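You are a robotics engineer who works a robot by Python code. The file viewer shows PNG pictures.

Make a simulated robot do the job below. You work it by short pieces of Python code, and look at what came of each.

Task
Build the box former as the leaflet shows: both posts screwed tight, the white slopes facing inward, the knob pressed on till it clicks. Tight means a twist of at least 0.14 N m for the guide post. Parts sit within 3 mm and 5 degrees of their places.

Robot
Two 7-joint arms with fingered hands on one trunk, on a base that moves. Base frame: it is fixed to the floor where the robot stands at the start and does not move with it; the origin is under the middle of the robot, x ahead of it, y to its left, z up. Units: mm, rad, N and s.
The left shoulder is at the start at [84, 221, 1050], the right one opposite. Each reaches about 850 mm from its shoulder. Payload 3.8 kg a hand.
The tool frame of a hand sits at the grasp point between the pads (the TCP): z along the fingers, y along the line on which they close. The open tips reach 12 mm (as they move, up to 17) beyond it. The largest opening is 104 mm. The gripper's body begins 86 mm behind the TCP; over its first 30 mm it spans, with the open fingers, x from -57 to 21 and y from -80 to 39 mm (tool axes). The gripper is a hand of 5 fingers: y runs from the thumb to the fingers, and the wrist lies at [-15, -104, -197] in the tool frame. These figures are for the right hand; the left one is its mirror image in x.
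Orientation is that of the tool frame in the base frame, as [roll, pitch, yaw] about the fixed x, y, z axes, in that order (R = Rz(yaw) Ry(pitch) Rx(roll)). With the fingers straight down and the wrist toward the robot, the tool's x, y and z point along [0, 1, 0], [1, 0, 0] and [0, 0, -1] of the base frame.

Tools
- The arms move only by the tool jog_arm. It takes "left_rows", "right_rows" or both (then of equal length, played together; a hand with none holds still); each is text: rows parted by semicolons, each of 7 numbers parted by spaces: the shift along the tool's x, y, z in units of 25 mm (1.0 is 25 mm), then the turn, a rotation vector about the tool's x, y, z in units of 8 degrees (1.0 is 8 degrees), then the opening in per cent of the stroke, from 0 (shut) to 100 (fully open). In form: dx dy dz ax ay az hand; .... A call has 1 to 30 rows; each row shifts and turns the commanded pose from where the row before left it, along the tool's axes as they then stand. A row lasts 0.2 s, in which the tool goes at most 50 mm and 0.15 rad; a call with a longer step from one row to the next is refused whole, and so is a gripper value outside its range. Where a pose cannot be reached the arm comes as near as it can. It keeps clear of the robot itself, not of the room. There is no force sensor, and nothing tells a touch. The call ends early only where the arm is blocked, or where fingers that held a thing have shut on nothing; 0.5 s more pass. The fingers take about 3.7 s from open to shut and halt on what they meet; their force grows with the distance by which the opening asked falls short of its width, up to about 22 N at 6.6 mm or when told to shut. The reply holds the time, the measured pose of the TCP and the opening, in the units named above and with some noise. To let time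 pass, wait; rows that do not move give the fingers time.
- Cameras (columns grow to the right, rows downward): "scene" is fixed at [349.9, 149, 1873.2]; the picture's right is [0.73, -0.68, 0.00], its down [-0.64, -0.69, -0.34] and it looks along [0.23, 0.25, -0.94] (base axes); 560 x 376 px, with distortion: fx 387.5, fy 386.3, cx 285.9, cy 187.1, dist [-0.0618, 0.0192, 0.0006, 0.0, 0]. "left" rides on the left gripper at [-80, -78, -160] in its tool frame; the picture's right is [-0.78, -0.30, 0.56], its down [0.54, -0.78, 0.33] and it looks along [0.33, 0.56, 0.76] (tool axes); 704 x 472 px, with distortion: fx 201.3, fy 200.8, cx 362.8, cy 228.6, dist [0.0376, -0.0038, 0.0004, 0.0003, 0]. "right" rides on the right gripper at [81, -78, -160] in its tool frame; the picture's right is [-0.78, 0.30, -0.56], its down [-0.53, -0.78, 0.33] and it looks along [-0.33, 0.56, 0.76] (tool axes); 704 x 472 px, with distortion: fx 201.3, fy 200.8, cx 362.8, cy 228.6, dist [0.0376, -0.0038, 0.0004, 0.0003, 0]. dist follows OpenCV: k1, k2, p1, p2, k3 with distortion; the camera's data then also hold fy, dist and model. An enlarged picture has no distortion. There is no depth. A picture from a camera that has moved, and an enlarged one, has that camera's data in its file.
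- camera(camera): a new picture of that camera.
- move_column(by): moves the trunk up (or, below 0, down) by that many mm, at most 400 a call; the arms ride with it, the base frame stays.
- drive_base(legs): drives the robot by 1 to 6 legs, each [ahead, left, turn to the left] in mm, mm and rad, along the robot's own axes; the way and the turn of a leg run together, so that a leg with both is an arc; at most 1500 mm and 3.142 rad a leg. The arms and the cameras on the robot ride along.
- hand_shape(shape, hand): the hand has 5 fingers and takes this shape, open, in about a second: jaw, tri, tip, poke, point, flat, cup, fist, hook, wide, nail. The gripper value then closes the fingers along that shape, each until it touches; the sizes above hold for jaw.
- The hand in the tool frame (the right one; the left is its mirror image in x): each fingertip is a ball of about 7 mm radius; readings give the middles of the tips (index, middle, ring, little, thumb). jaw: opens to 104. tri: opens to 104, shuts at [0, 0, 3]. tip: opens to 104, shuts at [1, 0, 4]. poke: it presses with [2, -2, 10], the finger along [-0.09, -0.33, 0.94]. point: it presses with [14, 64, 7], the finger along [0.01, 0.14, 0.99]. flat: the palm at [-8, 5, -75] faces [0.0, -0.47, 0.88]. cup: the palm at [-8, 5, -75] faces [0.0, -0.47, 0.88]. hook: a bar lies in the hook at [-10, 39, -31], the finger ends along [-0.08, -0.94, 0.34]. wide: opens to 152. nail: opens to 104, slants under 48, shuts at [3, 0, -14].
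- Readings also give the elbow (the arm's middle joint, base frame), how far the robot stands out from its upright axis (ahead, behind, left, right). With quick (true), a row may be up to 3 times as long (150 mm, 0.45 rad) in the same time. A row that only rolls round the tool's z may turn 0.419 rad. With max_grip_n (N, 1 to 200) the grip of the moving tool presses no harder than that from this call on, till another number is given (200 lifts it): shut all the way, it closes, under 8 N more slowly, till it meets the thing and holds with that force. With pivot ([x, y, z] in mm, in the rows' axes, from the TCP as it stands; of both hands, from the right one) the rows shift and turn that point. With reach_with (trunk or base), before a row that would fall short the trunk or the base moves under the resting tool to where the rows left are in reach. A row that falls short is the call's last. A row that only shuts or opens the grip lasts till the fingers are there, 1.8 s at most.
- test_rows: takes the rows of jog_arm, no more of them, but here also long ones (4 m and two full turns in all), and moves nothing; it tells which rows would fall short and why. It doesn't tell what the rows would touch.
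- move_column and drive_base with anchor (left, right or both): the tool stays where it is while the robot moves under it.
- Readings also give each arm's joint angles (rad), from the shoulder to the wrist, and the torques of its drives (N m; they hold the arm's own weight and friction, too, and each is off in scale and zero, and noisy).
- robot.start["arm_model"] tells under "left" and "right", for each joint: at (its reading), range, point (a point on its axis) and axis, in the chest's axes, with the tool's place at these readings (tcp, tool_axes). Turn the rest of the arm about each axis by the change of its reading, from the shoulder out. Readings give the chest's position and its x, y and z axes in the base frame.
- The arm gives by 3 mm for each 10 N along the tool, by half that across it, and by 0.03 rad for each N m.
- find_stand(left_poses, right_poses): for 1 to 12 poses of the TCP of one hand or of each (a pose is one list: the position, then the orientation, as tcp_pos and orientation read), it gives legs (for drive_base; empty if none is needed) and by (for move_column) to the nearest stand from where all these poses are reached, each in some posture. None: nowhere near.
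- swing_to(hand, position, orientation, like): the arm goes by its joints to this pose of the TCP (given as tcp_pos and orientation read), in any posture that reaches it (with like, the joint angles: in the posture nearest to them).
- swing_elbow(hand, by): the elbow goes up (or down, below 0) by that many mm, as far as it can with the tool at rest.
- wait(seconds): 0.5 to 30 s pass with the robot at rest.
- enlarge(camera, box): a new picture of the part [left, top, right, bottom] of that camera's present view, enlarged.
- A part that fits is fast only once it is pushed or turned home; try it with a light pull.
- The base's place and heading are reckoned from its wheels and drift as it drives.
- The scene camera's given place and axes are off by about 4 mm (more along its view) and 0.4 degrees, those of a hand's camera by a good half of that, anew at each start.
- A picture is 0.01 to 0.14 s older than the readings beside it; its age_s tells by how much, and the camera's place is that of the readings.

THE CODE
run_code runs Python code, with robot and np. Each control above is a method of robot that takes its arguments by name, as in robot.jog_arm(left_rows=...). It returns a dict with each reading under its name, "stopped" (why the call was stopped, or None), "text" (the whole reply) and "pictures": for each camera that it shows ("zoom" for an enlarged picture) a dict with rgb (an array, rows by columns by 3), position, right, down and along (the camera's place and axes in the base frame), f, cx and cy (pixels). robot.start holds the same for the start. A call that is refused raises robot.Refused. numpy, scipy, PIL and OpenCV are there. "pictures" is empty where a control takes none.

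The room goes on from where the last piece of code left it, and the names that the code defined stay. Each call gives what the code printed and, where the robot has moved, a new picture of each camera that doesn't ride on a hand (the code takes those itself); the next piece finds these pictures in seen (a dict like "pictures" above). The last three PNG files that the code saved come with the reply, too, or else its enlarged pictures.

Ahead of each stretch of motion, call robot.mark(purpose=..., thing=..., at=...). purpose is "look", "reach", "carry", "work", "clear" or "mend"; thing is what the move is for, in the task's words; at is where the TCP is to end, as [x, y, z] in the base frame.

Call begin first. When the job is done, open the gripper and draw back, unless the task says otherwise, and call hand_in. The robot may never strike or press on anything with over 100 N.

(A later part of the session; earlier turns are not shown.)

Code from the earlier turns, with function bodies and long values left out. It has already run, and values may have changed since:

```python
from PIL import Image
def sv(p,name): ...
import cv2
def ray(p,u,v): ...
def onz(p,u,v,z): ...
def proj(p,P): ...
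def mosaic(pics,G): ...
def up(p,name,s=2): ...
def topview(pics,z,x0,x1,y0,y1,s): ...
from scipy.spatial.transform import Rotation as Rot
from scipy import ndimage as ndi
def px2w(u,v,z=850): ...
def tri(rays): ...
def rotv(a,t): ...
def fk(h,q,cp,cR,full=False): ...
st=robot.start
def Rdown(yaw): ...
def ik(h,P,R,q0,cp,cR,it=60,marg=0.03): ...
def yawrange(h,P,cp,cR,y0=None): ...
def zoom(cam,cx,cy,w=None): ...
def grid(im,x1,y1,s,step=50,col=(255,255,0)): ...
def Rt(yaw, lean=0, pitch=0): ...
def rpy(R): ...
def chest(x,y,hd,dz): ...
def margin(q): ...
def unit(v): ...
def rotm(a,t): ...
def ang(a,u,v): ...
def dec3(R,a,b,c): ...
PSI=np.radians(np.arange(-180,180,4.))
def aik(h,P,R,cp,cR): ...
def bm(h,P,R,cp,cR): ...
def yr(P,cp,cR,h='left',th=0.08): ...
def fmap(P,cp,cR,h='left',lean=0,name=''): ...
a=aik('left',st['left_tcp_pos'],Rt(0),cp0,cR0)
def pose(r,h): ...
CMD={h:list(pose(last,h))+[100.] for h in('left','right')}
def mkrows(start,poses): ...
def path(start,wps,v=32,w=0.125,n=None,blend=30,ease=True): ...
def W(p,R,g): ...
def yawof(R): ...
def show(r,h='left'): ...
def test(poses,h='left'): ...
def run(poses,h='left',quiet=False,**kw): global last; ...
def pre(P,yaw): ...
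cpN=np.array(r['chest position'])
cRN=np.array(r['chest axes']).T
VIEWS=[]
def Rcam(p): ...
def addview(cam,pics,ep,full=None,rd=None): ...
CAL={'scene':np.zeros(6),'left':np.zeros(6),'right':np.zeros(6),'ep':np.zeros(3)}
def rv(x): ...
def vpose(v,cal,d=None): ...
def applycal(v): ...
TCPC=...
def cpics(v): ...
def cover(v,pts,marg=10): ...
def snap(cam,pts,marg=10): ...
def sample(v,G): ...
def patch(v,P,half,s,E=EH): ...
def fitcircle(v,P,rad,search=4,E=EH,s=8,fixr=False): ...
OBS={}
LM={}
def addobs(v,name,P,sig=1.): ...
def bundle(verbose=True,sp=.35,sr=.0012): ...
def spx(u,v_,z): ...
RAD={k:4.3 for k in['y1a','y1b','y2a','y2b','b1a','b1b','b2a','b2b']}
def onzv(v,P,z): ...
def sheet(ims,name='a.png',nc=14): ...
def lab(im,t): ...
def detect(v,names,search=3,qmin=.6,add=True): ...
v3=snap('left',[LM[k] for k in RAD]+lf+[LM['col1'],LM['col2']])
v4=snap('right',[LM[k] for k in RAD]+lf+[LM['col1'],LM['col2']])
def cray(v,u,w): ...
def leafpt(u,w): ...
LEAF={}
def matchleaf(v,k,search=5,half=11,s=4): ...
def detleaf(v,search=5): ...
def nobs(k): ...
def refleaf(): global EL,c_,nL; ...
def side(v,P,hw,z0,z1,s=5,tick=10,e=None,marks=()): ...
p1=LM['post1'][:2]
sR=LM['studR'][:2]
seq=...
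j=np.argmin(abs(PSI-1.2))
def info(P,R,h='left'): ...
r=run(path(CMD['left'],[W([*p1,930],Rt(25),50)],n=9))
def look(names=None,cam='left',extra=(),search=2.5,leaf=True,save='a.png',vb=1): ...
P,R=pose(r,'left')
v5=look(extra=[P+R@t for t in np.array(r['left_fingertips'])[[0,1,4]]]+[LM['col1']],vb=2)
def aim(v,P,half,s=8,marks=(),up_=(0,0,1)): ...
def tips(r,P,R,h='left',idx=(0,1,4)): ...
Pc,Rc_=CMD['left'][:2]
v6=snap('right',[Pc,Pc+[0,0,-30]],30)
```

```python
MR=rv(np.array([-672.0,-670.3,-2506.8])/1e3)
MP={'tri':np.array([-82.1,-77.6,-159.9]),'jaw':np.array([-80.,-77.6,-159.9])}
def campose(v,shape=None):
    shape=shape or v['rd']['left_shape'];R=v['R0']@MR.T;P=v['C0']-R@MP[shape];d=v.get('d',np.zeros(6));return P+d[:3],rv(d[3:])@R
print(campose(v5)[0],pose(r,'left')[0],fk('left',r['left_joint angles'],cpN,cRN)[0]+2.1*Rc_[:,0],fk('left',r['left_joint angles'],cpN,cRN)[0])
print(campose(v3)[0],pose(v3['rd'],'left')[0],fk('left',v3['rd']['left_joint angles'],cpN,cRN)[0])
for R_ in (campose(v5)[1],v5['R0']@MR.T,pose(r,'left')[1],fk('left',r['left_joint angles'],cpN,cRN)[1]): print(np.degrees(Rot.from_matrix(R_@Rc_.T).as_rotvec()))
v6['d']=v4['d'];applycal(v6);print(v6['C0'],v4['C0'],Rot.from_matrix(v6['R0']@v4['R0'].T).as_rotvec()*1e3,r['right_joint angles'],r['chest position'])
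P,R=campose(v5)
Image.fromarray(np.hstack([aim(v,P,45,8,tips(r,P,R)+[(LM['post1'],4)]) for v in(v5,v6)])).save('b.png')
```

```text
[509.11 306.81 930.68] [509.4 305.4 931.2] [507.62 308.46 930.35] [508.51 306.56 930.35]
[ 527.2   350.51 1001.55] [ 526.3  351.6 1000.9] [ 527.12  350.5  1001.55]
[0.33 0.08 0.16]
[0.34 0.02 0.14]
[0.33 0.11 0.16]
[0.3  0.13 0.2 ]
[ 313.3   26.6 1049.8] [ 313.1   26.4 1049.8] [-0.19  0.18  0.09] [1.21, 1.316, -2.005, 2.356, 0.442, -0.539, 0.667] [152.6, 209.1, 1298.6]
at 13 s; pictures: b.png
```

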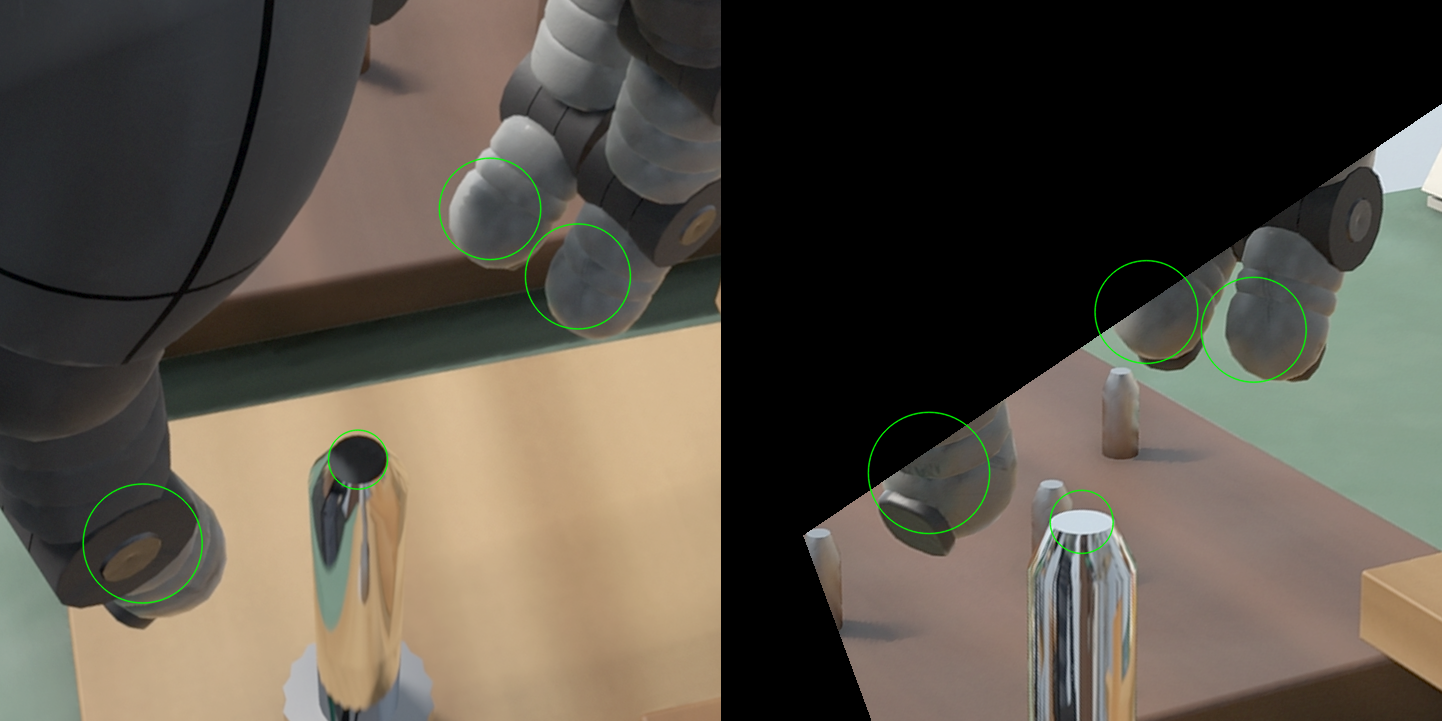

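```python
MP=np.array([-80.3,-77.8,-159.9])
tcM=v5['R'].T@(P+[1.4,-2.5,0.5]-v5['C']);TCPC['left']=-MR.T@MP
def tcpred(c): return rv(c[3:]).T@(TCPC['left']-c[:3])
print(tcM,tcpred(CAL['left']))
def bundle(verbose=True,sp=.3,sr=.001):
    cnt={}
    for o in OBS:cnt[o[1]]=cnt.get(o[1],0)+1
    names=[k for k in LM if cnt.get(k,0)>=2];ix={k:i for i,k in enumerate(names)};ob=[(o,OBS[o]) for o in OBS if o[1] in ix]
    ids=sorted({o[0] for o,_ in ob});vs=[VIEWS[i] for i in ids];hv=[v for v in vs if v['cam']!='scene']
    vi=np.array([ids.index(o[0]) for o,_ in ob]);li=np.array([ix[o[1]] for o,_ in ob]);D=np.array([x[0] for _,x in ob])
    sg=np.array([x[1]*(.00008 if VIEWS[o[0]]['cam']=='scene' else .0002) for o,x in ob])
    x=np.r_[CAL['scene'],CAL['left'],CAL['right'],CAL['ep'],np.ravel([v.get('d',np.zeros(6)) for v in hv]),np.ravel([LM[k] for k in names])]
    pr=np.r_[[3,3,6],[.005]*3,[1.8,1.8,3],[.003]*3,[1.8,1.8,3],[.003]*3,[6,6,.01],np.ravel([np.array([sp]*3+[sr]*3)*v.get('loose',1) for v in hv])];n=len(pr)
    def un(x): return dict(scene=x[:6],left=x[6:12],right=x[12:18],ep=x[18:21]),{v['id']:x[21+6*i:27+6*i] for i,v in enumerate(hv)},x[n:].reshape(-1,3)
    def res(x):
        cal,ds,X=un(x);ps=[vpose(v,cal,ds.get(v['id'])) for v in vs];C=np.array([p[0] for p in ps])[vi];R=np.array([p[1] for p in ps])[vi]
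        Q=np.einsum('nji,nj->ni',R,X[li]-C);Q/=np.linalg.norm(Q,axis=1)[:,None];return (Q-D)/sg[:,None]
    ex=lambda x:(tcpred(x[6:12])-tcM)/[.5,.5,1.]
    hi=np.array([[v['id'] for v in hv].index(o[0]) if VIEWS[o[0]]['cam']!='scene' else -1 for o,_ in ob]);N=len(ob);ar=np.arange(N)
    for it in range(7):
        e=res(x);w=1/np.sqrt(1+(np.linalg.norm(e,axis=1)/(2.5 if it>1 else 40))**2);J=np.zeros((N,3,len(x)));Je=np.zeros((3,len(x)))
        for i in range(21):
            z=x.copy();h_=pr[i]*1e-3;z[i]+=h_;J[:,:,i]=(res(z)-e)/h_;Je[:,i]=(ex(z)-ex(x))/h_
        for i in range(6):
            z=x.copy();h_=1e-3 if i<3 else 1e-6;z[21+i:n:6]+=h_;m=hi>=0;J[ar[m],:,21+6*hi[m]+i]=((res(z)-e)/h_)[m]
        for i in range(3):
            z=x.copy();z[n+i::3]+=1e-3;J[ar,:,n+3*li+i]=(res(z)-e)/1e-3
        J=(J*w[:,None,None]).reshape(-1,len(x));Hh=J.T@J+Je.T@Je;g=J.T@(e*w[:,None]).ravel()+Je.T@ex(x)
        Hh[np.arange(n),np.arange(n)]+=1/pr**2;g[:n]+=x[:n]/pr**2;Hh[np.arange(n,len(x)),np.arange(n,len(x))]+=1e-3;x=x-np.linalg.solve(Hh,g)
    cal,ds,X=un(x);CAL.update(cal);sd=np.sqrt(np.diag(np.linalg.inv(Hh)))
    for v in hv:v['d']=ds[v['id']]
    for v in VIEWS:applycal(v)
    for k,p in zip(names,X):LM[k]=p
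    e=np.linalg.norm(res(x),axis=1)
    if verbose:
        print('median',np.median(e).round(2),'bad',[(o,round(float(z),1)) for (o,_),z in zip(ob,e) if z>5][-8:],'left',CAL['left']*[1,1,1,1e3,1e3,1e3],'tip',ex(x),'d',hv[-1]['d']*[1,1,1,1e3,1e3,1e3])
        if verbose>1:
            for v in hv:print(v['id'],v['cam'],v['d']*[1,1,1,1e3,1e3,1e3])
def campose(v):
    R=v['R0']@MR.T;P=v['C0']-R@MP;d=v.get('d',np.zeros(6));return P+d[:3],rv(d[3:])@R
bundle(2);print(LM['post1'],campose(v5)[0])
def sync(v): CMD['left'][0],CMD['left'][1]=campose(v)
sync(v5);R=Rt(25);tg=LM['post1']-R@np.array([0.4,0.8,-50])
r=run(path(CMD['left'],[W(tg+[0,0,50],R,45),W(tg,R,28)],n=7));print(r['left_fingertips'])
v7=look(extra=[tg,tg-[0,0,35]],save=None);v8=look(cam='right',extra=[tg,tg-[0,0,35]],save=None,vb=0)
P,R=campose(v7);print(P-tg,R.T@(LM['post1']-P),np.degrees(Rot.from_matrix(R@Rt(25).T).as_rotvec()))
Image.fromarray(np.hstack([aim(v,P,60,6,tips(r,P,R)+[(LM['post1'],4)]) for v in(v7,v8)])).save('b.png')
```

```text
[  2.47  34.74 192.99] [  1.93  35.49 193.73]
median 0.35 bad [] left [ 0.49  0.91 -1.66  1.33  2.66 -3.46] tip [-0.42  0.33  0.45] d [-0.48  0.06 -0.36 -0.22  1.13  0.25]
1 left [ 0.08 -0.16  0.3  -0.65 -0.76  0.04]
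2 right [-0.09  0.14 -0.36  0.92  0.85  0.17]
3 left [ 0.35  0.06  0.06  0.28 -0.43 -0.2 ]
4 right [ 0.13 -0.13  0.34 -0.23 -1.25 -0.44]
5 left [-0.48  0.06 -0.36 -0.22  1.13  0.25]
[507.89 306.16 909.19] [509.99 305.16 930.66]
t=14.7 stopped=None P=[507.2 305.4 860. ] dP=[-0.14 -0.06  0.81] yaw=24.59 dR=[-0.55  0.1  -0.41] w=28.4 q=[-0.37  0.24 -0.47  2.22 -0.55 -1.47  1.11] el=[156.3, 492.4, 1023.7] tq=[1.87, -0.1, 0.2, 7.58, -0.69, 0.45, 0.06]
[[-8.6, 20.2, 3.7], [8.5, 21.3, 3.2], [25.1, -7.2, -55.4], [36.9, -8.0, -63.5], [0.7, -18.1, 2.1]]
view 7 ['y1a', 'y1b', 'y2a', 'b1a', 'b1b', 'pa', 'ppin', 'post2', 'pinFr'] leaf 9
median 0.39 bad [] left [ 0.48  0.48 -0.67  0.3   1.86 -2.84] tip [-0.05  0.78 -0.51] d [ 1.   -0.87 -0.5   0.26  0.57  0.29]
view 8 ['y1a', 'y1b', 'y2a', 'b1a', 'b1b', 'b2a', 'ppin', 'post2'] leaf 14
[-0.23  0.68  0.05] [  0.36   0.84 -49.89] [-0.37  0.05 -0.35]
at 15 s; pictures: scene, b.png
```

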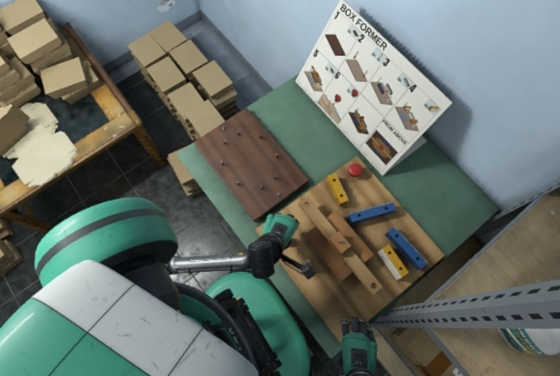

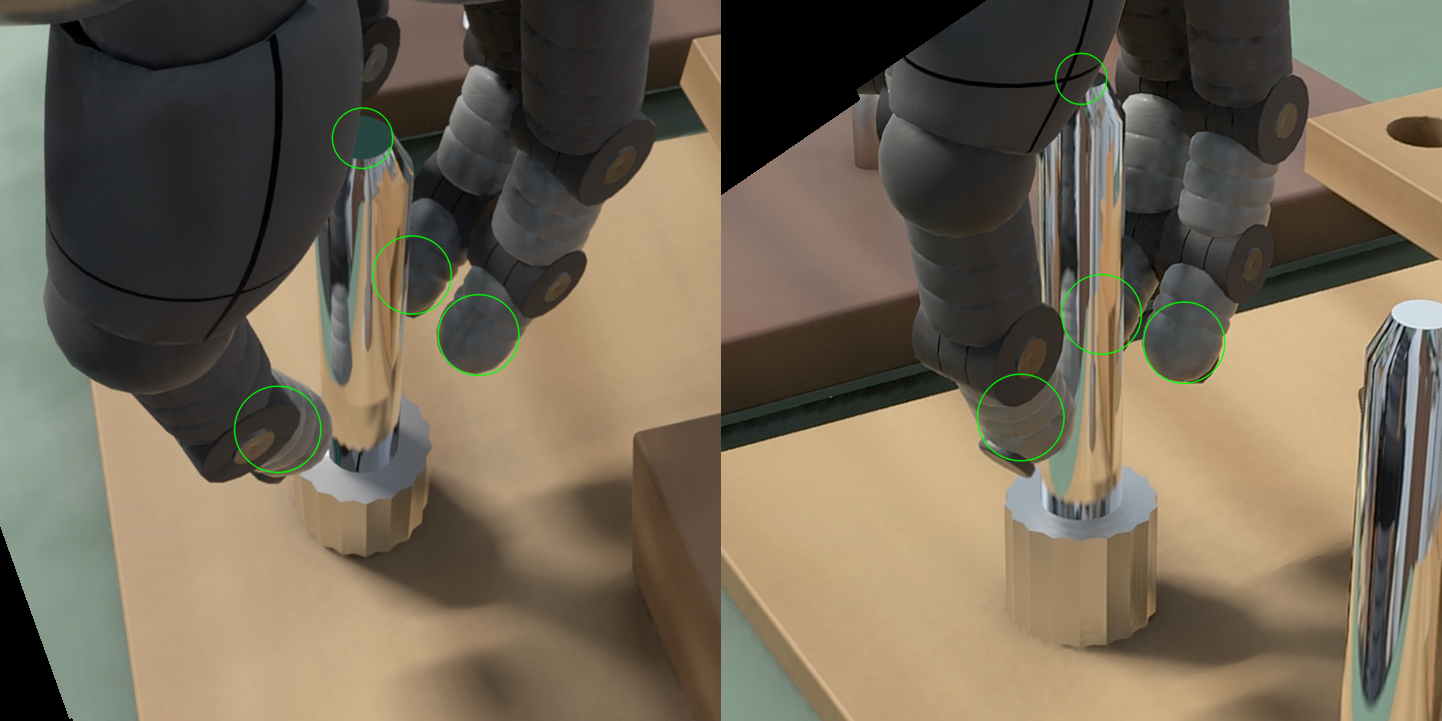

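```python
P0,R0_,_=CMD['left'];R1=rv(np.radians([0.3,-0.05,0.3]))@R0_;P1=P0-R0_@np.array([0,1.7,0])
r=run([W(P1,R1,24),W(P1,R1,0),W(P1,R1,0)]);print(r['left_fingertips'])
POST1=LM['post1'].copy();del RAD['post1']
v9=look(extra=[tg,tg-[0,0,35],POST1],save=None);v10=look(cam='right',extra=[tg,tg-[0,0,35],POST1],save=None,vb=0);POST1=LM['post1'].copy()
P,R=campose(v9);print(R.T@(POST1-P),np.degrees(Rot.from_matrix(R@Rt(25).T).as_rotvec()))
Image.fromarray(np.hstack([side(v,POST1,30,785,920,6) for v in(v7,v9,v8,v10)])).save('b.png')
```

```text
t=17.0 stopped=None P=[504.9 306.6 858.3] dP=[-0.9   1.86 -0.89] yaw=25.11 dR=[-0.29 -0.11 -0.19] w=7.3 q=[-0.37  0.25 -0.49  2.22 -0.57 -1.48  1.13] el=[158.1, 490.7, 1024.3] tq=[2.77, -1.07, -0.33, 7.84, -0.72, 0.49, 0.1]
[[-8.9, 9.2, 3.4], [9.3, 11.0, 4.2], [24.9, -7.1, -62.4], [36.3, -7.6, -69.0], [-1.5, -8.5, 1.9]]
view 9 ['y1a', 'y1b', 'y2a', 'b1a', 'b1b', 'pa', 'ppin', 'post2', 'pinFl', 'pinFr', 'pinLf'] leaf 9
median 0.39 bad [] left [ 0.42  0.6  -0.92  0.57  2.5  -3.1 ] tip [-0.2   0.65 -0.27] d [-0.48  0.54  0.09  0.11  0.17 -0.64]
view 10 ['y1a', 'y1b', 'y2a', 'b1a', 'b1b', 'b2a', 'pa', 'ppin', 'post2'] leaf 14
[  0.17   2.79 -50.27] [ 0.04 -0.31  0.17]
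at 17 s; pictures: scene, b.png
```

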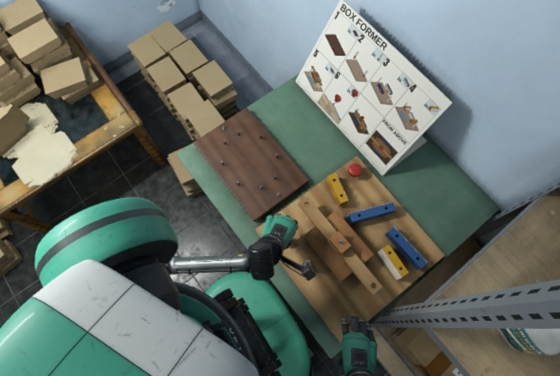

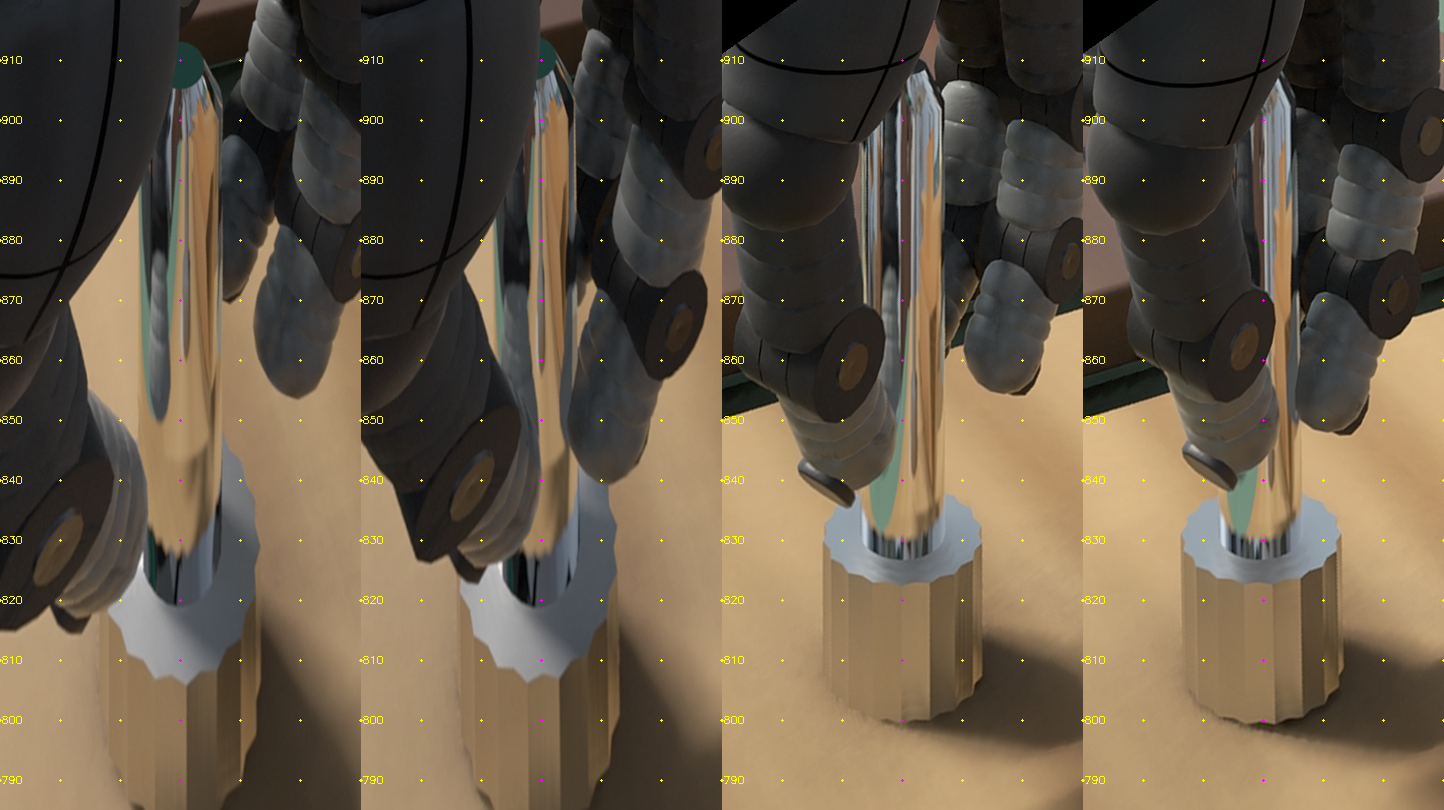

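```python
sync(v9);off=np.array([0.5,1.9,49.8])  # post bottom in tool frame
R=Rt(80);tg=LM['studR']+[0,0,4]-R@off
robot.mark(purpose='carry',thing='guide post',at=[float(x) for x in tg-[0,0,6]])
ps=path(CMD['left'],[W(CMD['left'][0]+[0,0,45],Rt(27),0),W(tg+[0,0,16],Rt(79),0),W(tg,R,0)],v=26,blend=20)
t_=test(ps);print(t_.split('\n')[0]);assert t_.startswith('every')
r=run(ps);print(r['left_fingertips'])
bundle.__defaults__=(True,.5,.0012)
ex_=[tg,tg-[0,0,35],tg+[0,0,50],LM['studR']]
va=look([k for k in RAD if k!='studR'],extra=ex_,save=None);vb_=look(cam='right',extra=ex_,save=None,vb=0)
P,R=campose(va);print(LM['studR'],R.T@(LM['studR']-P),np.degrees(Rot.from_matrix(R@Rt(80).T).as_rotvec()))
vs_=snap('scene',ex_)
Image.fromarray(np.hstack([side(v,LM['studR'],30,810,945,6) for v in(va,vb_)]+[cv2.resize(aim(vs_,tg,60,6),(810,810))])).save('b.png')
```

```text
every row is in reach
t=20.1 stopped=None P=[579.5 415.7 888.4] dP=[-0.38 -0.55  0.45] yaw=79.94 dR=[-0.27  0.34 -0.06] w=5.2 q=[-0.03  0.02 -0.15  1.96 -0.67 -1.93  1.48] el=[242.3, 419.5, 1005.2] tq=[6.5, 0.25, -0.27, 7.38, -0.93, 0.23, 0.01]
[[-9.9, 6.9, 3.1], [5.4, 11.9, 3.8], [24.5, -4.6, -65.5], [36.8, -5.9, -70.6], [-1.0, -9.5, 1.9]]
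view 11 ['y1a', 'y1b', 'pa', 'studL', 'pinRf', 'pinNr', 'pinFl', 'pinFr', 'pinLf', 'pinLn'] leaf 0
median 0.36 bad [] left [ 0.2   0.85 -0.6   0.96  2.16 -3.88] tip [ 0.32  0.32 -0.6 ] d [-0.22 -0.2  -0.05  1.24  0.04  1.13]
view 12 ['y1a', 'y1b', 'y2a', 'b1a', 'b1b', 'b2a', 'ppin', 'post2'] leaf 14
[579.76 418.82 833.92] [ 0.59  3.61 53.47] [-0.16  0.47 -0.02]
at 20 s; pictures: scene, b.png
```

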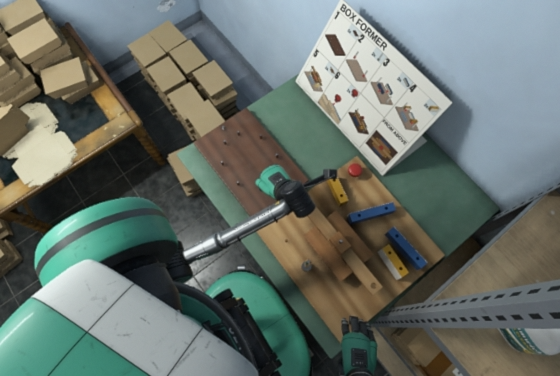

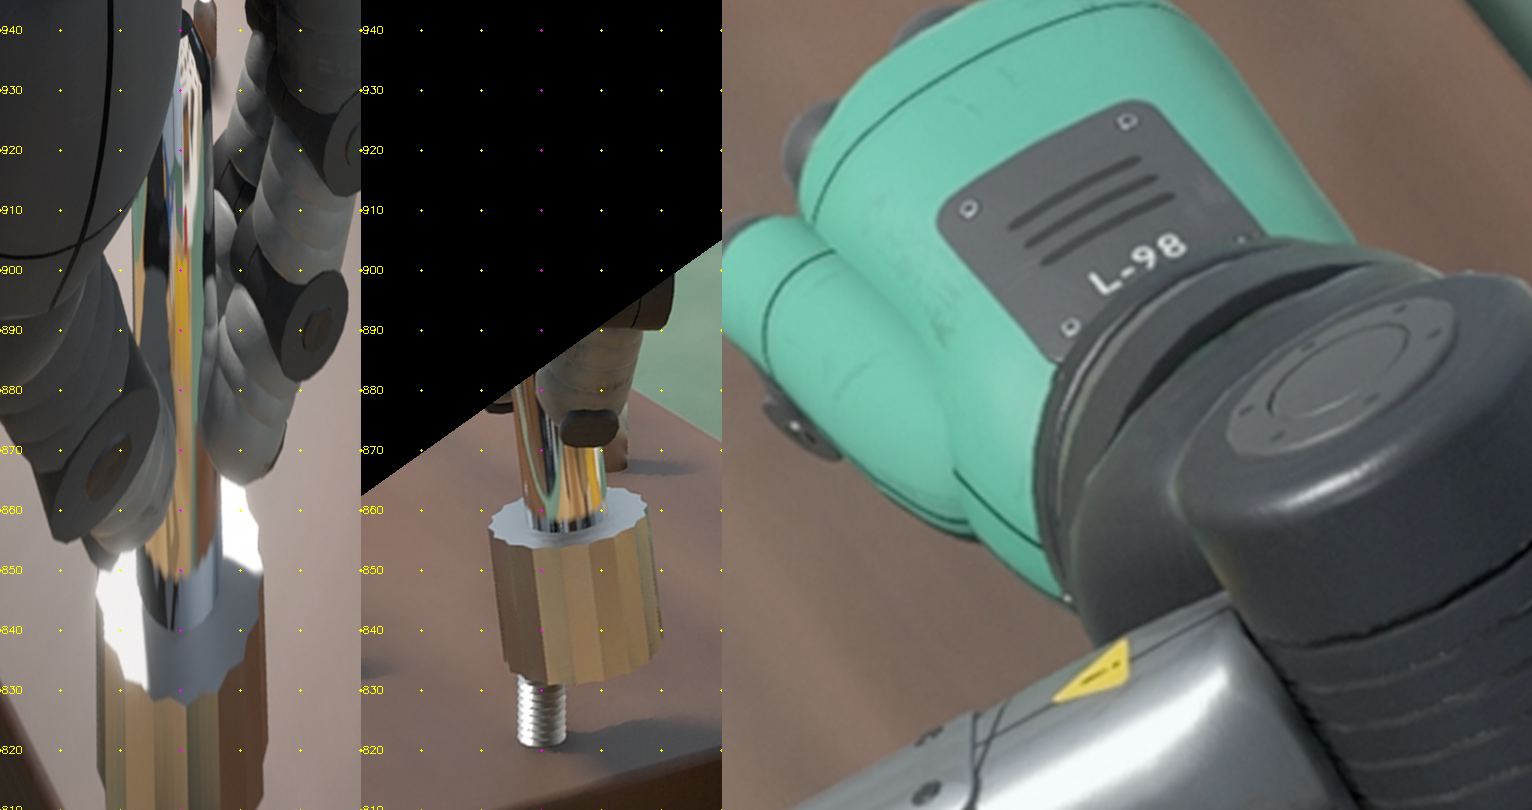

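```python
def postR(x):
    return rv(np.array([-x[4],x[3],0.]))@rotv([0,0,1],x[5])
def postmodel(x,C,part=None):
    R=postR(x);c=R.T@(C-x[:3]);az=np.arctan2(c[1],c[0]);pts=[];tg=[];Ro,Ri=PD
    th=np.arange(33)*np.pi/16;rr=np.where(np.arange(33)%2==0,Ro,Ri);V=np.c_[rr*np.cos(th),rr*np.sin(th)];vis=[]
    for i in range(32):
        for f in(.25,.75):
            m=V[i]*(1-f)+V[i+1]*f;t=unit(np.r_[V[i+1]-V[i],0]);ca=np.cos(th[i]+.1-az)
            pts.append(np.r_[m,22]);tg.append(t);vis.append(ca>-.75);pts.append(np.r_[m,0]);tg.append(t);vis.append(ca>.3)
    for sg in(1,-1):
        a=az+sg*np.arccos(7/np.hypot(*c[:2]))
        for z in np.arange(26,92,2.5):pts.append([7*np.cos(a),7*np.sin(a),z]);tg.append([0,0,1]);vis.append(True)
        for f in (.2,.4,.6,.8):
            a2=az+sg*np.arccos(np.clip((7-(c[2]-93)*3/7)/np.hypot(*c[:2]),-1,1));r_=7-3*f;pts.append([r_*np.cos(a2),r_*np.sin(a2),93+7*f]);tg.append(unit([-3*np.cos(a2),-3*np.sin(a2),7]));vis.append(False)
    for a in az+np.linspace(-1.2,1.2,10):pts.append([7*np.cos(a),7*np.sin(a),22]);tg.append([-np.sin(a),np.cos(a),0]);vis.append(True)
    for a in np.arange(24)*np.pi/12:pts.append([4*np.cos(a),4*np.sin(a),100]);tg.append([-np.sin(a),np.cos(a),0]);vis.append(True)
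    return np.array(pts)@R.T+x[:3],np.array(tg)@R.T,np.array(vis)
PD=(13.4,12.5)
class Vp:
    def __init__(s,v,P,half,sc=8,sig=1.2):
        s.v=v;s.P=np.array(P,float);s.sc=sc;s.d=unit(s.P-v['C']);s.e=unit(np.cross(s.d,[0,0,1.]));s.g=np.cross(s.d,s.e);s.im=patch(v,s.P,half,sc,(s.e,s.g));s.c=(s.im.shape[0]-1)/2
        g=ndi.gaussian_filter(np.sqrt(s.im.astype(np.float32)+4),(sig,sig,0));s.gy,s.gx=np.gradient(g,axis=(0,1));s.ok=ndi.binary_erosion(s.im.max(2)>0,iterations=10)
    def uv(s,X):
        dd=X-s.v['C'];t=((s.P-s.v['C'])@s.d)/(dd@s.d);Y=s.v['C']+t[:,None]*dd-s.P;return np.c_[s.c+Y@s.e*s.sc,s.c+Y@s.g*s.sc]
    def edges(s,X,T,rng,thr=.08):
        u=s.uv(X);t=s.uv(X+.1*T)-u;t/=np.linalg.norm(t,axis=1)[:,None];n=np.c_[-t[:,1],t[:,0]];ds=np.arange(-rng*s.sc,rng*s.sc+.01,.33)
        Q=u[:,None]+ds[None,:,None]*n[:,None];mx,my=Q[...,0].astype(np.float32),Q[...,1].astype(np.float32)
        m=np.linalg.norm(cv2.remap(s.gx,mx,my,cv2.INTER_CUBIC)*n[:,0,None,None]+cv2.remap(s.gy,mx,my,cv2.INTER_CUBIC)*n[:,1,None,None],axis=2)
        pk=np.zeros_like(m);pk[:,1:-1]=np.where((m[:,1:-1]>=m[:,2:])&(m[:,1:-1]>=m[:,:-2]),m[:,1:-1],0);j=(np.sqrt(pk)*np.exp(-.5*(ds/(rng*s.sc))**2)).argmax(1)
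        ok=(pk[np.arange(len(j)),j]>thr)&(ndi.map_coordinates(s.ok.astype(float),[u[:,1],u[:,0]],order=0)>0)
        return u+ds[j,None]*n,n,ok
def fitmodel(model,x0,vps,prior,rngs=(1.5,1,.7,.5,.4),xp=None):
    x=np.array(x0,float);xp=x.copy() if xp is None else np.array(xp);prior=np.array(prior,float)
    for rg in rngs:
        M=[]
        for vp in vps:
            X,T,vis=model(x,vp.v['C']);e,n,ok=vp.edges(X,T,rg);M.append((e,n,ok&vis&getattr(vp,'mask',lambda X:True)(X)))
        def f(z): return np.concatenate([(((vp.uv(model(z,vp.v['C'])[0])-e)*n).sum(1)/vp.sc)[ok] for vp,(e,n,ok) in zip(vps,M)])
        for it in range(4):
            f0=f(x);w=1/(1+(f0/(rg/3))**2);J=np.stack([(f(x+np.eye(len(x))[i]*1e-4)-f0)/1e-4 for i in range(len(x))],1)
            H_=(J*w[:,None]).T@J/.25**2+np.diag(1/prior**2);x=x-np.linalg.solve(H_,(J*w[:,None]).T@f0/.25**2+(x-xp)/prior**2)
    return x,int((abs(f(x))<.15).sum()),np.sqrt(np.diag(np.linalg.inv(H_)))
def overlay(model,x,vps,H=700,pad=25):
    out=[]
    for vp in vps:
        im=(255*(vp.im/255.)**.8).astype(np.uint8);X,T,vis=model(x,vp.v['C']);u=vp.uv(X)[vis]
        for a in u:cv2.circle(im,(int(round(a[0]*16)),int(round(a[1]*16))),16,(255,0,0),-1,cv2.LINE_AA,4)
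        lo=np.maximum(u.min(0)-pad,0).astype(int);hi=(u.max(0)+pad).astype(int);im=im[lo[1]:hi[1],lo[0]:hi[0]];k=min(H/im.shape[0],900/im.shape[1]);im=cv2.resize(im,(int(im.shape[1]*k),int(im.shape[0]*k)),interpolation=cv2.INTER_AREA)
        out.append(im)
    h=max(i.shape[0] for i in out);return np.hstack([np.pad(i,((0,h-i.shape[0]),(0,4),(0,0))) for i in out])
def fitpost(views,x0,prior=(3,3,2,.1,.1,1)):
    x0=np.array(x0,float);c=x0[:3]+postR(np.r_[x0[:5],0])@[0,0,48];vps=[Vp(v,c,65) for v in views]
    b=max([fitmodel(postmodel,np.r_[x0[:5],s],vps,prior) for s in np.arange(4)*np.pi/32],key=lambda z:z[1])
    print('post bottom',b[0][:3],'tilt deg',np.degrees(b[0][3:5]),'spin',np.degrees(b[0][5]).round(1),'inl',b[1],'sd',b[2][:3],np.degrees(b[2][3:5]))
    return b[0],overlay(postmodel,b[0],vps)
xp_,im=fitpost([va,vb_],np.r_[LM['studR']+[4.6,-5.4,4],-.082,.074]);xq_,im2=fitpost([va],xp_);x0_,im3=fitpost([v3,v4,v5],np.r_[LM['post1']-[0,0,100],0,0])
Image.fromarray(np.hstack([im[:699],im3[:699]])).save('a.png');P,R=campose(va);print(R.T@(xp_[:3]-P),R.T@postR(xp_)[:,2],LM['post1'])
```

```text
post bottom [584.2  412.95 838.01] tilt deg [-4.84  4.7 ] spin 17.3 inl 145 sd [0.08 0.08 0.05] [0.1 0.1]
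post bottom [584.08 413.4  836.58] tilt deg [-5.39  5.28] spin 12.6 inl 73 sd [0.16 0.22 0.63] [0.19 0.27]
post bottom [507.81 307.25 808.94] tilt deg [-0.    0.05] spin 4.9 inl 284 sd [0.05 0.05 0.05] [0.04 0.04]
[-4.77 -1.41 49.36] [ 0.1   0.06 -0.99] [507.78 307.36 908.91]
at 20 s; pictures: a.png
```

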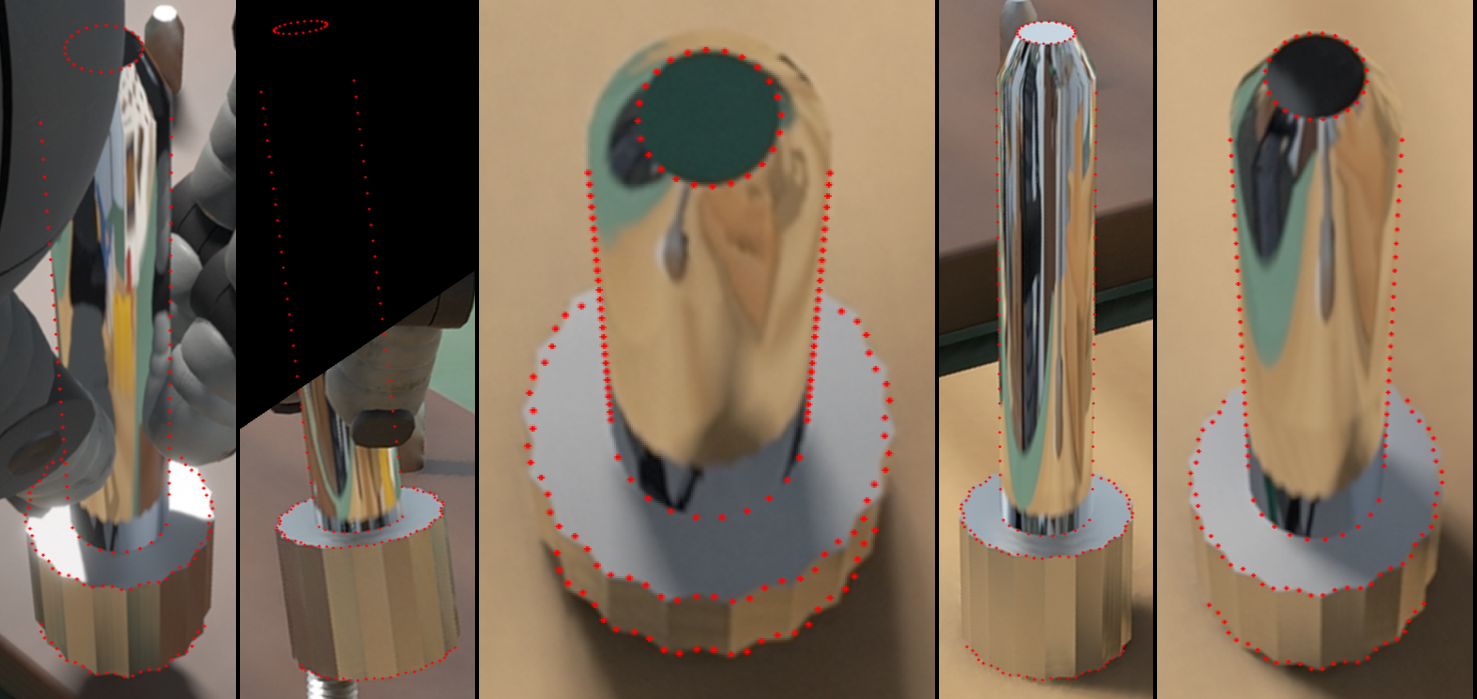

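```python
def corr_post(x,target,g=0):
    Q=rv(np.array([-x[4],x[3],0.])).T;P,R,_=CMD['left'];return W(np.array(target)+Q@(P-x[:3]),Q@R,g)
w_=corr_post(xp_,LM['studR']+[0,0,2]);ps=path(CMD['left'],[w_],n=3);t_=test(ps);print(t_.split('\n')[0]);assert t_.startswith('every')
r=run(ps);print(r['left_fingertips'])
def lookpost(x0,stud,right=True,prior=(3,3,2,.1,.1,1),names=None):
    b=np.array(x0[:3]);ex_=[b+[0,0,z] for z in(-10,0,25,50,75,100)];names=names or [k for k in RAD if k!=stud]
    vv=[look(names,extra=ex_,save=None)]
    if right: vv.append(look(names,cam='right',extra=ex_,save=None,vb=0))
    x,im=fitpost(vv,x0,prior);P,R=campose(vv[0]);print('rel stud',x[:3]-LM[stud],'in tool',R.T@(x[:3]-P),R.T@postR(x)[:,2]*100)
    sd_=np.hstack([side(v,LM[stud],22,805,945,5) for v in vv]);Image.fromarray(np.hstack([im[:699],sd_[:699]])).save('a.png');return x,vv
xp_,vv=lookpost(np.r_[LM['studR']+[0,0,2],0,0],'studR')
```

```text
every row is in reach
t=21.2 stopped=None P=[578.  419.  885.1] dP=[-1.67  0.99 -1.05] yaw=79.69 dR=[-0.13  0.17 -0.12] w=6.7 q=[ 0.03  0.02 -0.18  1.87 -0.73 -2.    1.44] el=[261.1, 414.0, 1007.0] tq=[7.28, -0.48, 0.05, 7.28, -0.96, 0.17, 0.1]
[[-9.5, 8.6, 3.5], [8.6, 10.1, 3.3], [24.5, -4.6, -65.5], [36.8, -5.9, -70.6], [-3.7, -8.1, 1.6]]
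view 14 ['y1a', 'pa', 'studL', 'pinRf', 'pinFl', 'pinFr', 'pinLf', 'pinLn'] leaf 0
median 0.37 bad [] left [ 0.13  0.98 -0.61  0.92  1.77 -3.96] tip [ 0.61  0.03 -0.59] d [-0.21 -0.59 -0.12 -0.05  0.75  0.61]
view 15 ['y1a', 'y1b', 'y2a', 'b1b', 'b2a', 'pa', 'ppin', 'post2'] leaf 14
post bottom [578.79 418.69 837.41] tilt deg [ 1.08 -0.58] spin 20.3 inl 50 sd [0.12 0.14 0.07] [0.17 0.23]
rel stud [-0.89 -0.46  3.52] in tool [-3.37 -2.81 48.09] [  7.99   5.97 -99.5 ]
at 21 s; pictures: scene, a.png
```

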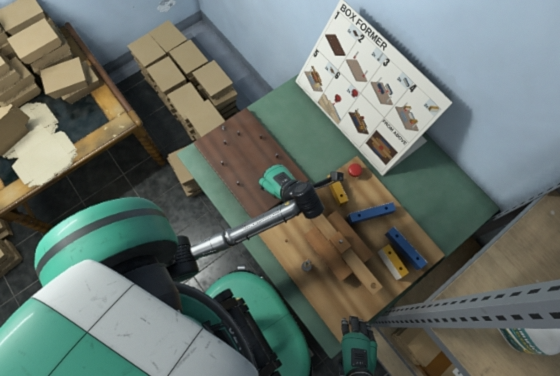

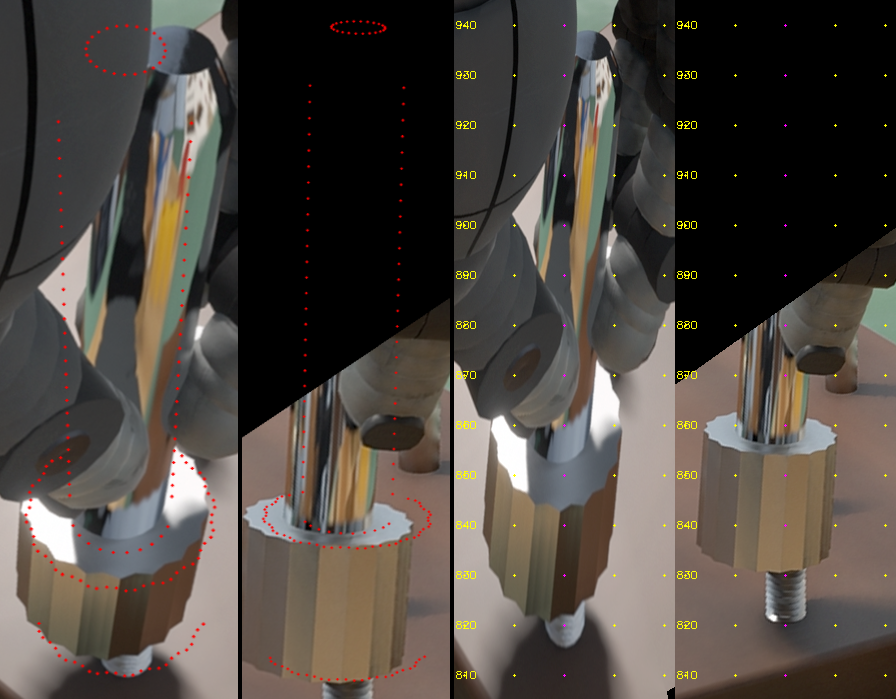

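```python
def coarsepost(vps,x0,rngp=7,rngt=.14,seed=0):
    from scipy.optimize import differential_evolution as de
    G=[]
    for vp in vps:
        m=np.hypot(np.linalg.norm(vp.gx,axis=2),np.linalg.norm(vp.gy,axis=2))+.12
        G.append([ndi.gaussian_filter((a*b).sum(2)/m**2*vp.ok,2.) for a,b in((vp.gx,vp.gx),(vp.gx,vp.gy),(vp.gy,vp.gy))])
    B=[]
    for vp in vps:
        X,T,vis=postmodel(np.r_[x0[:3],0,0,0],vp.v['C']);B.append((X[vis]-x0[:3],T[vis]))
    def tox(z): return np.r_[x0[:3]+z[:3],x0[3:5]+z[3:5]]
    def cost(z):
        x=tox(z);R=postR(np.r_[x,0]);s=0
        for vp,g,(X,T) in zip(vps,G,B):
            X=X@R.T+x[:3];u=vp.uv(X);t=vp.uv(X+.1*T@R.T)-u;t/=np.linalg.norm(t,axis=1)[:,None];i=np.clip(u.round().astype(int),0,g[0].shape[0]-1);a,b,c=[k[i[:,1],i[:,0]] for k in g]
            s+=((a-c)*(t[:,1]**2-t[:,0]**2)-4*b*t[:,0]*t[:,1]).sum()
        return -s
    o=de(cost,[(-rngp,rngp)]*2+[(-3,3)]+[(-rngt,rngt)]*2,seed=seed,popsize=25,maxiter=70,polish=False,tol=.002);return tox(o.x)
def fitpost(views,x0,prior=(3,3,2,.1,.1,1),coarse=True,**kw):
    x0=np.array(x0,float);c=x0[:3]+postR(np.r_[x0[:5],0])@[0,0,48];vps=[Vp(v,c,65) for v in views];x1=coarsepost(vps,x0,**kw) if coarse else x0
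    b=max([fitmodel(postmodel,np.r_[x1[:5],s],vps,prior,rngs=(1,.7,.5,.4),xp=np.r_[x0[:5],s]) for s in np.arange(4)*np.pi/32],key=lambda z:z[1])
    print('post bottom',b[0][:3],'tilt deg',np.degrees(b[0][3:5]),'spin',np.degrees(b[0][5]).round(1),'inl',b[1])
    return b[0],overlay(postmodel,b[0],vps)
xp_,im=fitpost(vv,xp_);P,R=campose(vv[0]);print('in tool',R.T@(xp_[:3]-P),R.T@postR(xp_)[:,2]*100)
for i in range(2):
    r=robot.wait(seconds=0.5);last=r;print(r['time'],r['left_width'],np.array(r['left_fingertips'])[[0,1,4]].ravel())
xp_,vv=lookpost(xp_,'studR')
```

```text
post bottom [574.9  419.79 836.91] tilt deg [5.37 1.14] spin 0.1 inl 142
in tool [ 0.58 -2.44 49.02] [  1.13  10.22 -99.47]
21.7 5.9 [-8.   8.1  3.1 13.6  2.6  0.  -7.6 -0.4 -0.8]
22.2 2.7 [ -9.1   9.7   4.5  10.6  -5.5  -4.2 -14.1   2.4  -1.7]
view 16 ['y1a', 'pa', 'studL', 'pinRf', 'pinFl', 'pinFr', 'pinLf', 'pinLn'] leaf 0
median 0.35 bad [] left [ 0.09  1.04 -0.61  0.86  1.62 -3.99] tip [ 0.75 -0.11 -0.59] d [-0.19 -0.43 -0.1  -0.1   0.39  0.53]
view 17 ['y1a', 'y1b', 'y2a', 'b1a', 'b1b', 'b2a', 'ppin', 'post2'] leaf 14
post bottom [581.18 424.16 836.09] tilt deg [10.57  9.28] spin 9.4 inl 75
rel stud [1.53 4.85 2.2 ] in tool [-4.63  2.84 49.79] [ -5.57  25.35 -96.57]
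at 22 s; pictures: scene, a.png
```

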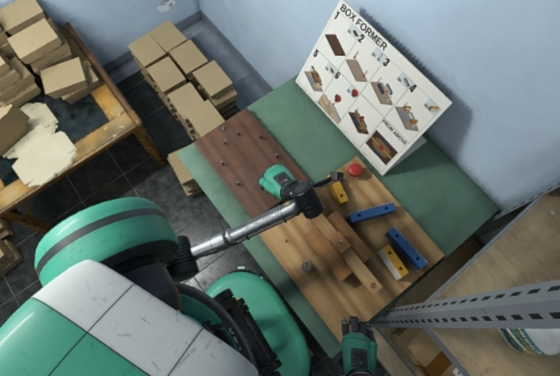

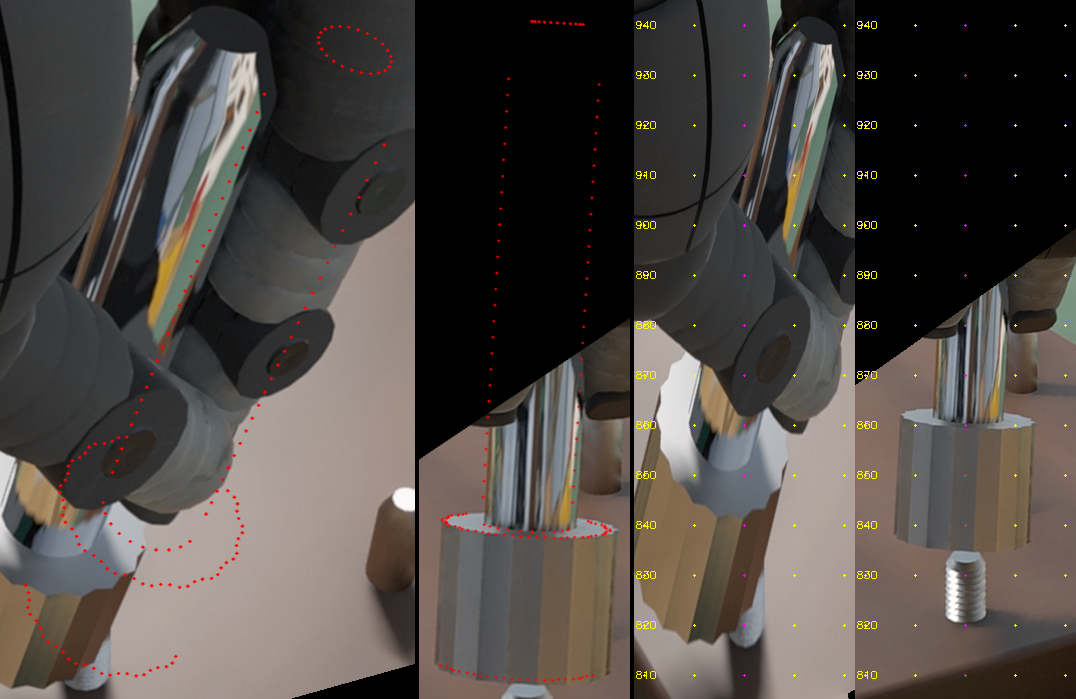

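```python
b=LM['studR'];ex_=[b+[0,0,z] for z in(-10,0,25,50,75,100)]
v1=snap('left',ex_,30);v2=snap('right',ex_,30);v3_=snap('scene',ex_,40)
v1['d']=vv[0]['d'];v2['d']=vv[1]['d'];applycal(v1);applycal(v2)
Image.fromarray(np.hstack([aim(v,b+[0,0,45],75,3.6) for v in(v1,v2,v3_)])).save('a.png')
xp_,im=fitpost([v1,v2],np.r_[b+[-7,-10,4],.14,.2],rngp=8);Image.fromarray(im).save('b.png')
```

```text
post bottom [573.73 411.52 841.85] tilt deg [10.1   9.68] spin 10.0 inl 167
at 22 s; pictures: a.png, b.png
```

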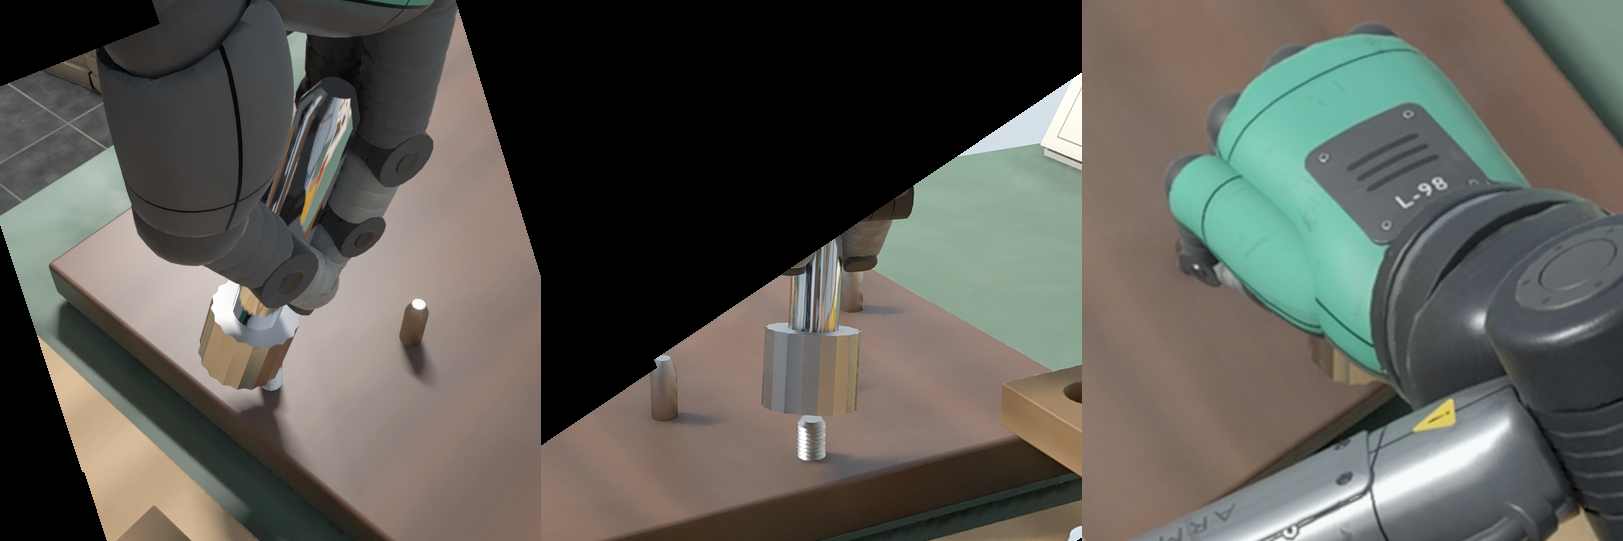

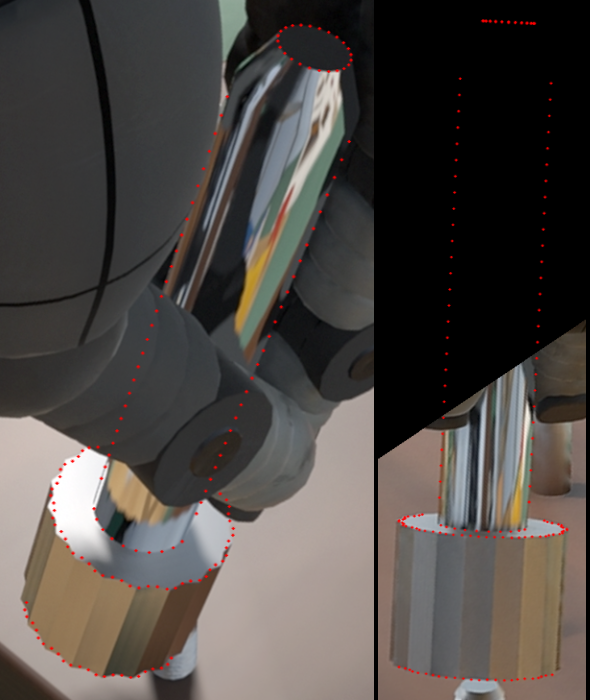

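```python
sync(v1);P,R=campose(v1);ax=R.T@postR(xp_)[:,2];bt=R.T@(xp_[:3]-P);print(bt,ax,bt+ax*48)
w_=corr_post(xp_,LM['studR']+[0,0,1.5]);ps=path(CMD['left'],[w_],n=3,ease=False);t_=test(ps);print(t_.split('\n')[0]);assert t_.startswith('every')
robot.mark(purpose='mend',thing='guide post',at=[float(x) for x in w_[0]])
r=run(ps);print(r['left_fingertips'])
xp_,vv=lookpost(np.r_[LM['studR']+[0,0,1.5],0,0],'studR')
```

```text
[  1.1  -10.51  43.67] [-0.05  0.26 -0.96] [-1.13  1.92 -2.64]
every row is in reach
t=23.3 stopped=None P=[578.4 417.8 880.3] dP=[-0.08 -0.51  0.01] yaw=81.17 dR=[ 0.14  0.01 -0.02] w=0.0 q=[-0.04  0.05 -0.3   1.85 -0.91 -1.92  1.64] el=[241.1, 424.7, 1005.0] tq=[6.6, -0.22, 0.06, 7.49, -1.15, 0.16, 0.09]
[[-8.0, 7.1, 4.4], [9.3, -8.3, -3.2], [24.5, -4.6, -65.5], [36.8, -5.9, -70.6], [-14.6, 2.1, -1.6]]
view 21 ['y1a', 'pa', 'studL', 'pinRf', 'pinFl', 'pinFr', 'pinLf', 'pinLn'] leaf 3
median 0.35 bad [] left [ 0.13  0.93 -0.29  0.85  2.01 -4.16] tip [ 0.5   0.1  -0.91] d [-0.47  0.79  0.1   0.72 -1.1   0.15]
view 22 ['y1a', 'y1b', 'y2a', 'b1a', 'b1b', 'pa', 'ppin', 'post2'] leaf 14
post bottom [577.2  418.57 835.03] tilt deg [ 2.34 -0.96] spin 0.2 inl 135
rel stud [-2.66 -0.72  1.46] in tool [  3.26 -11.91  44.07] [ -8.86  25.21 -96.36]
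at 23 s; pictures: scene, a.png
```

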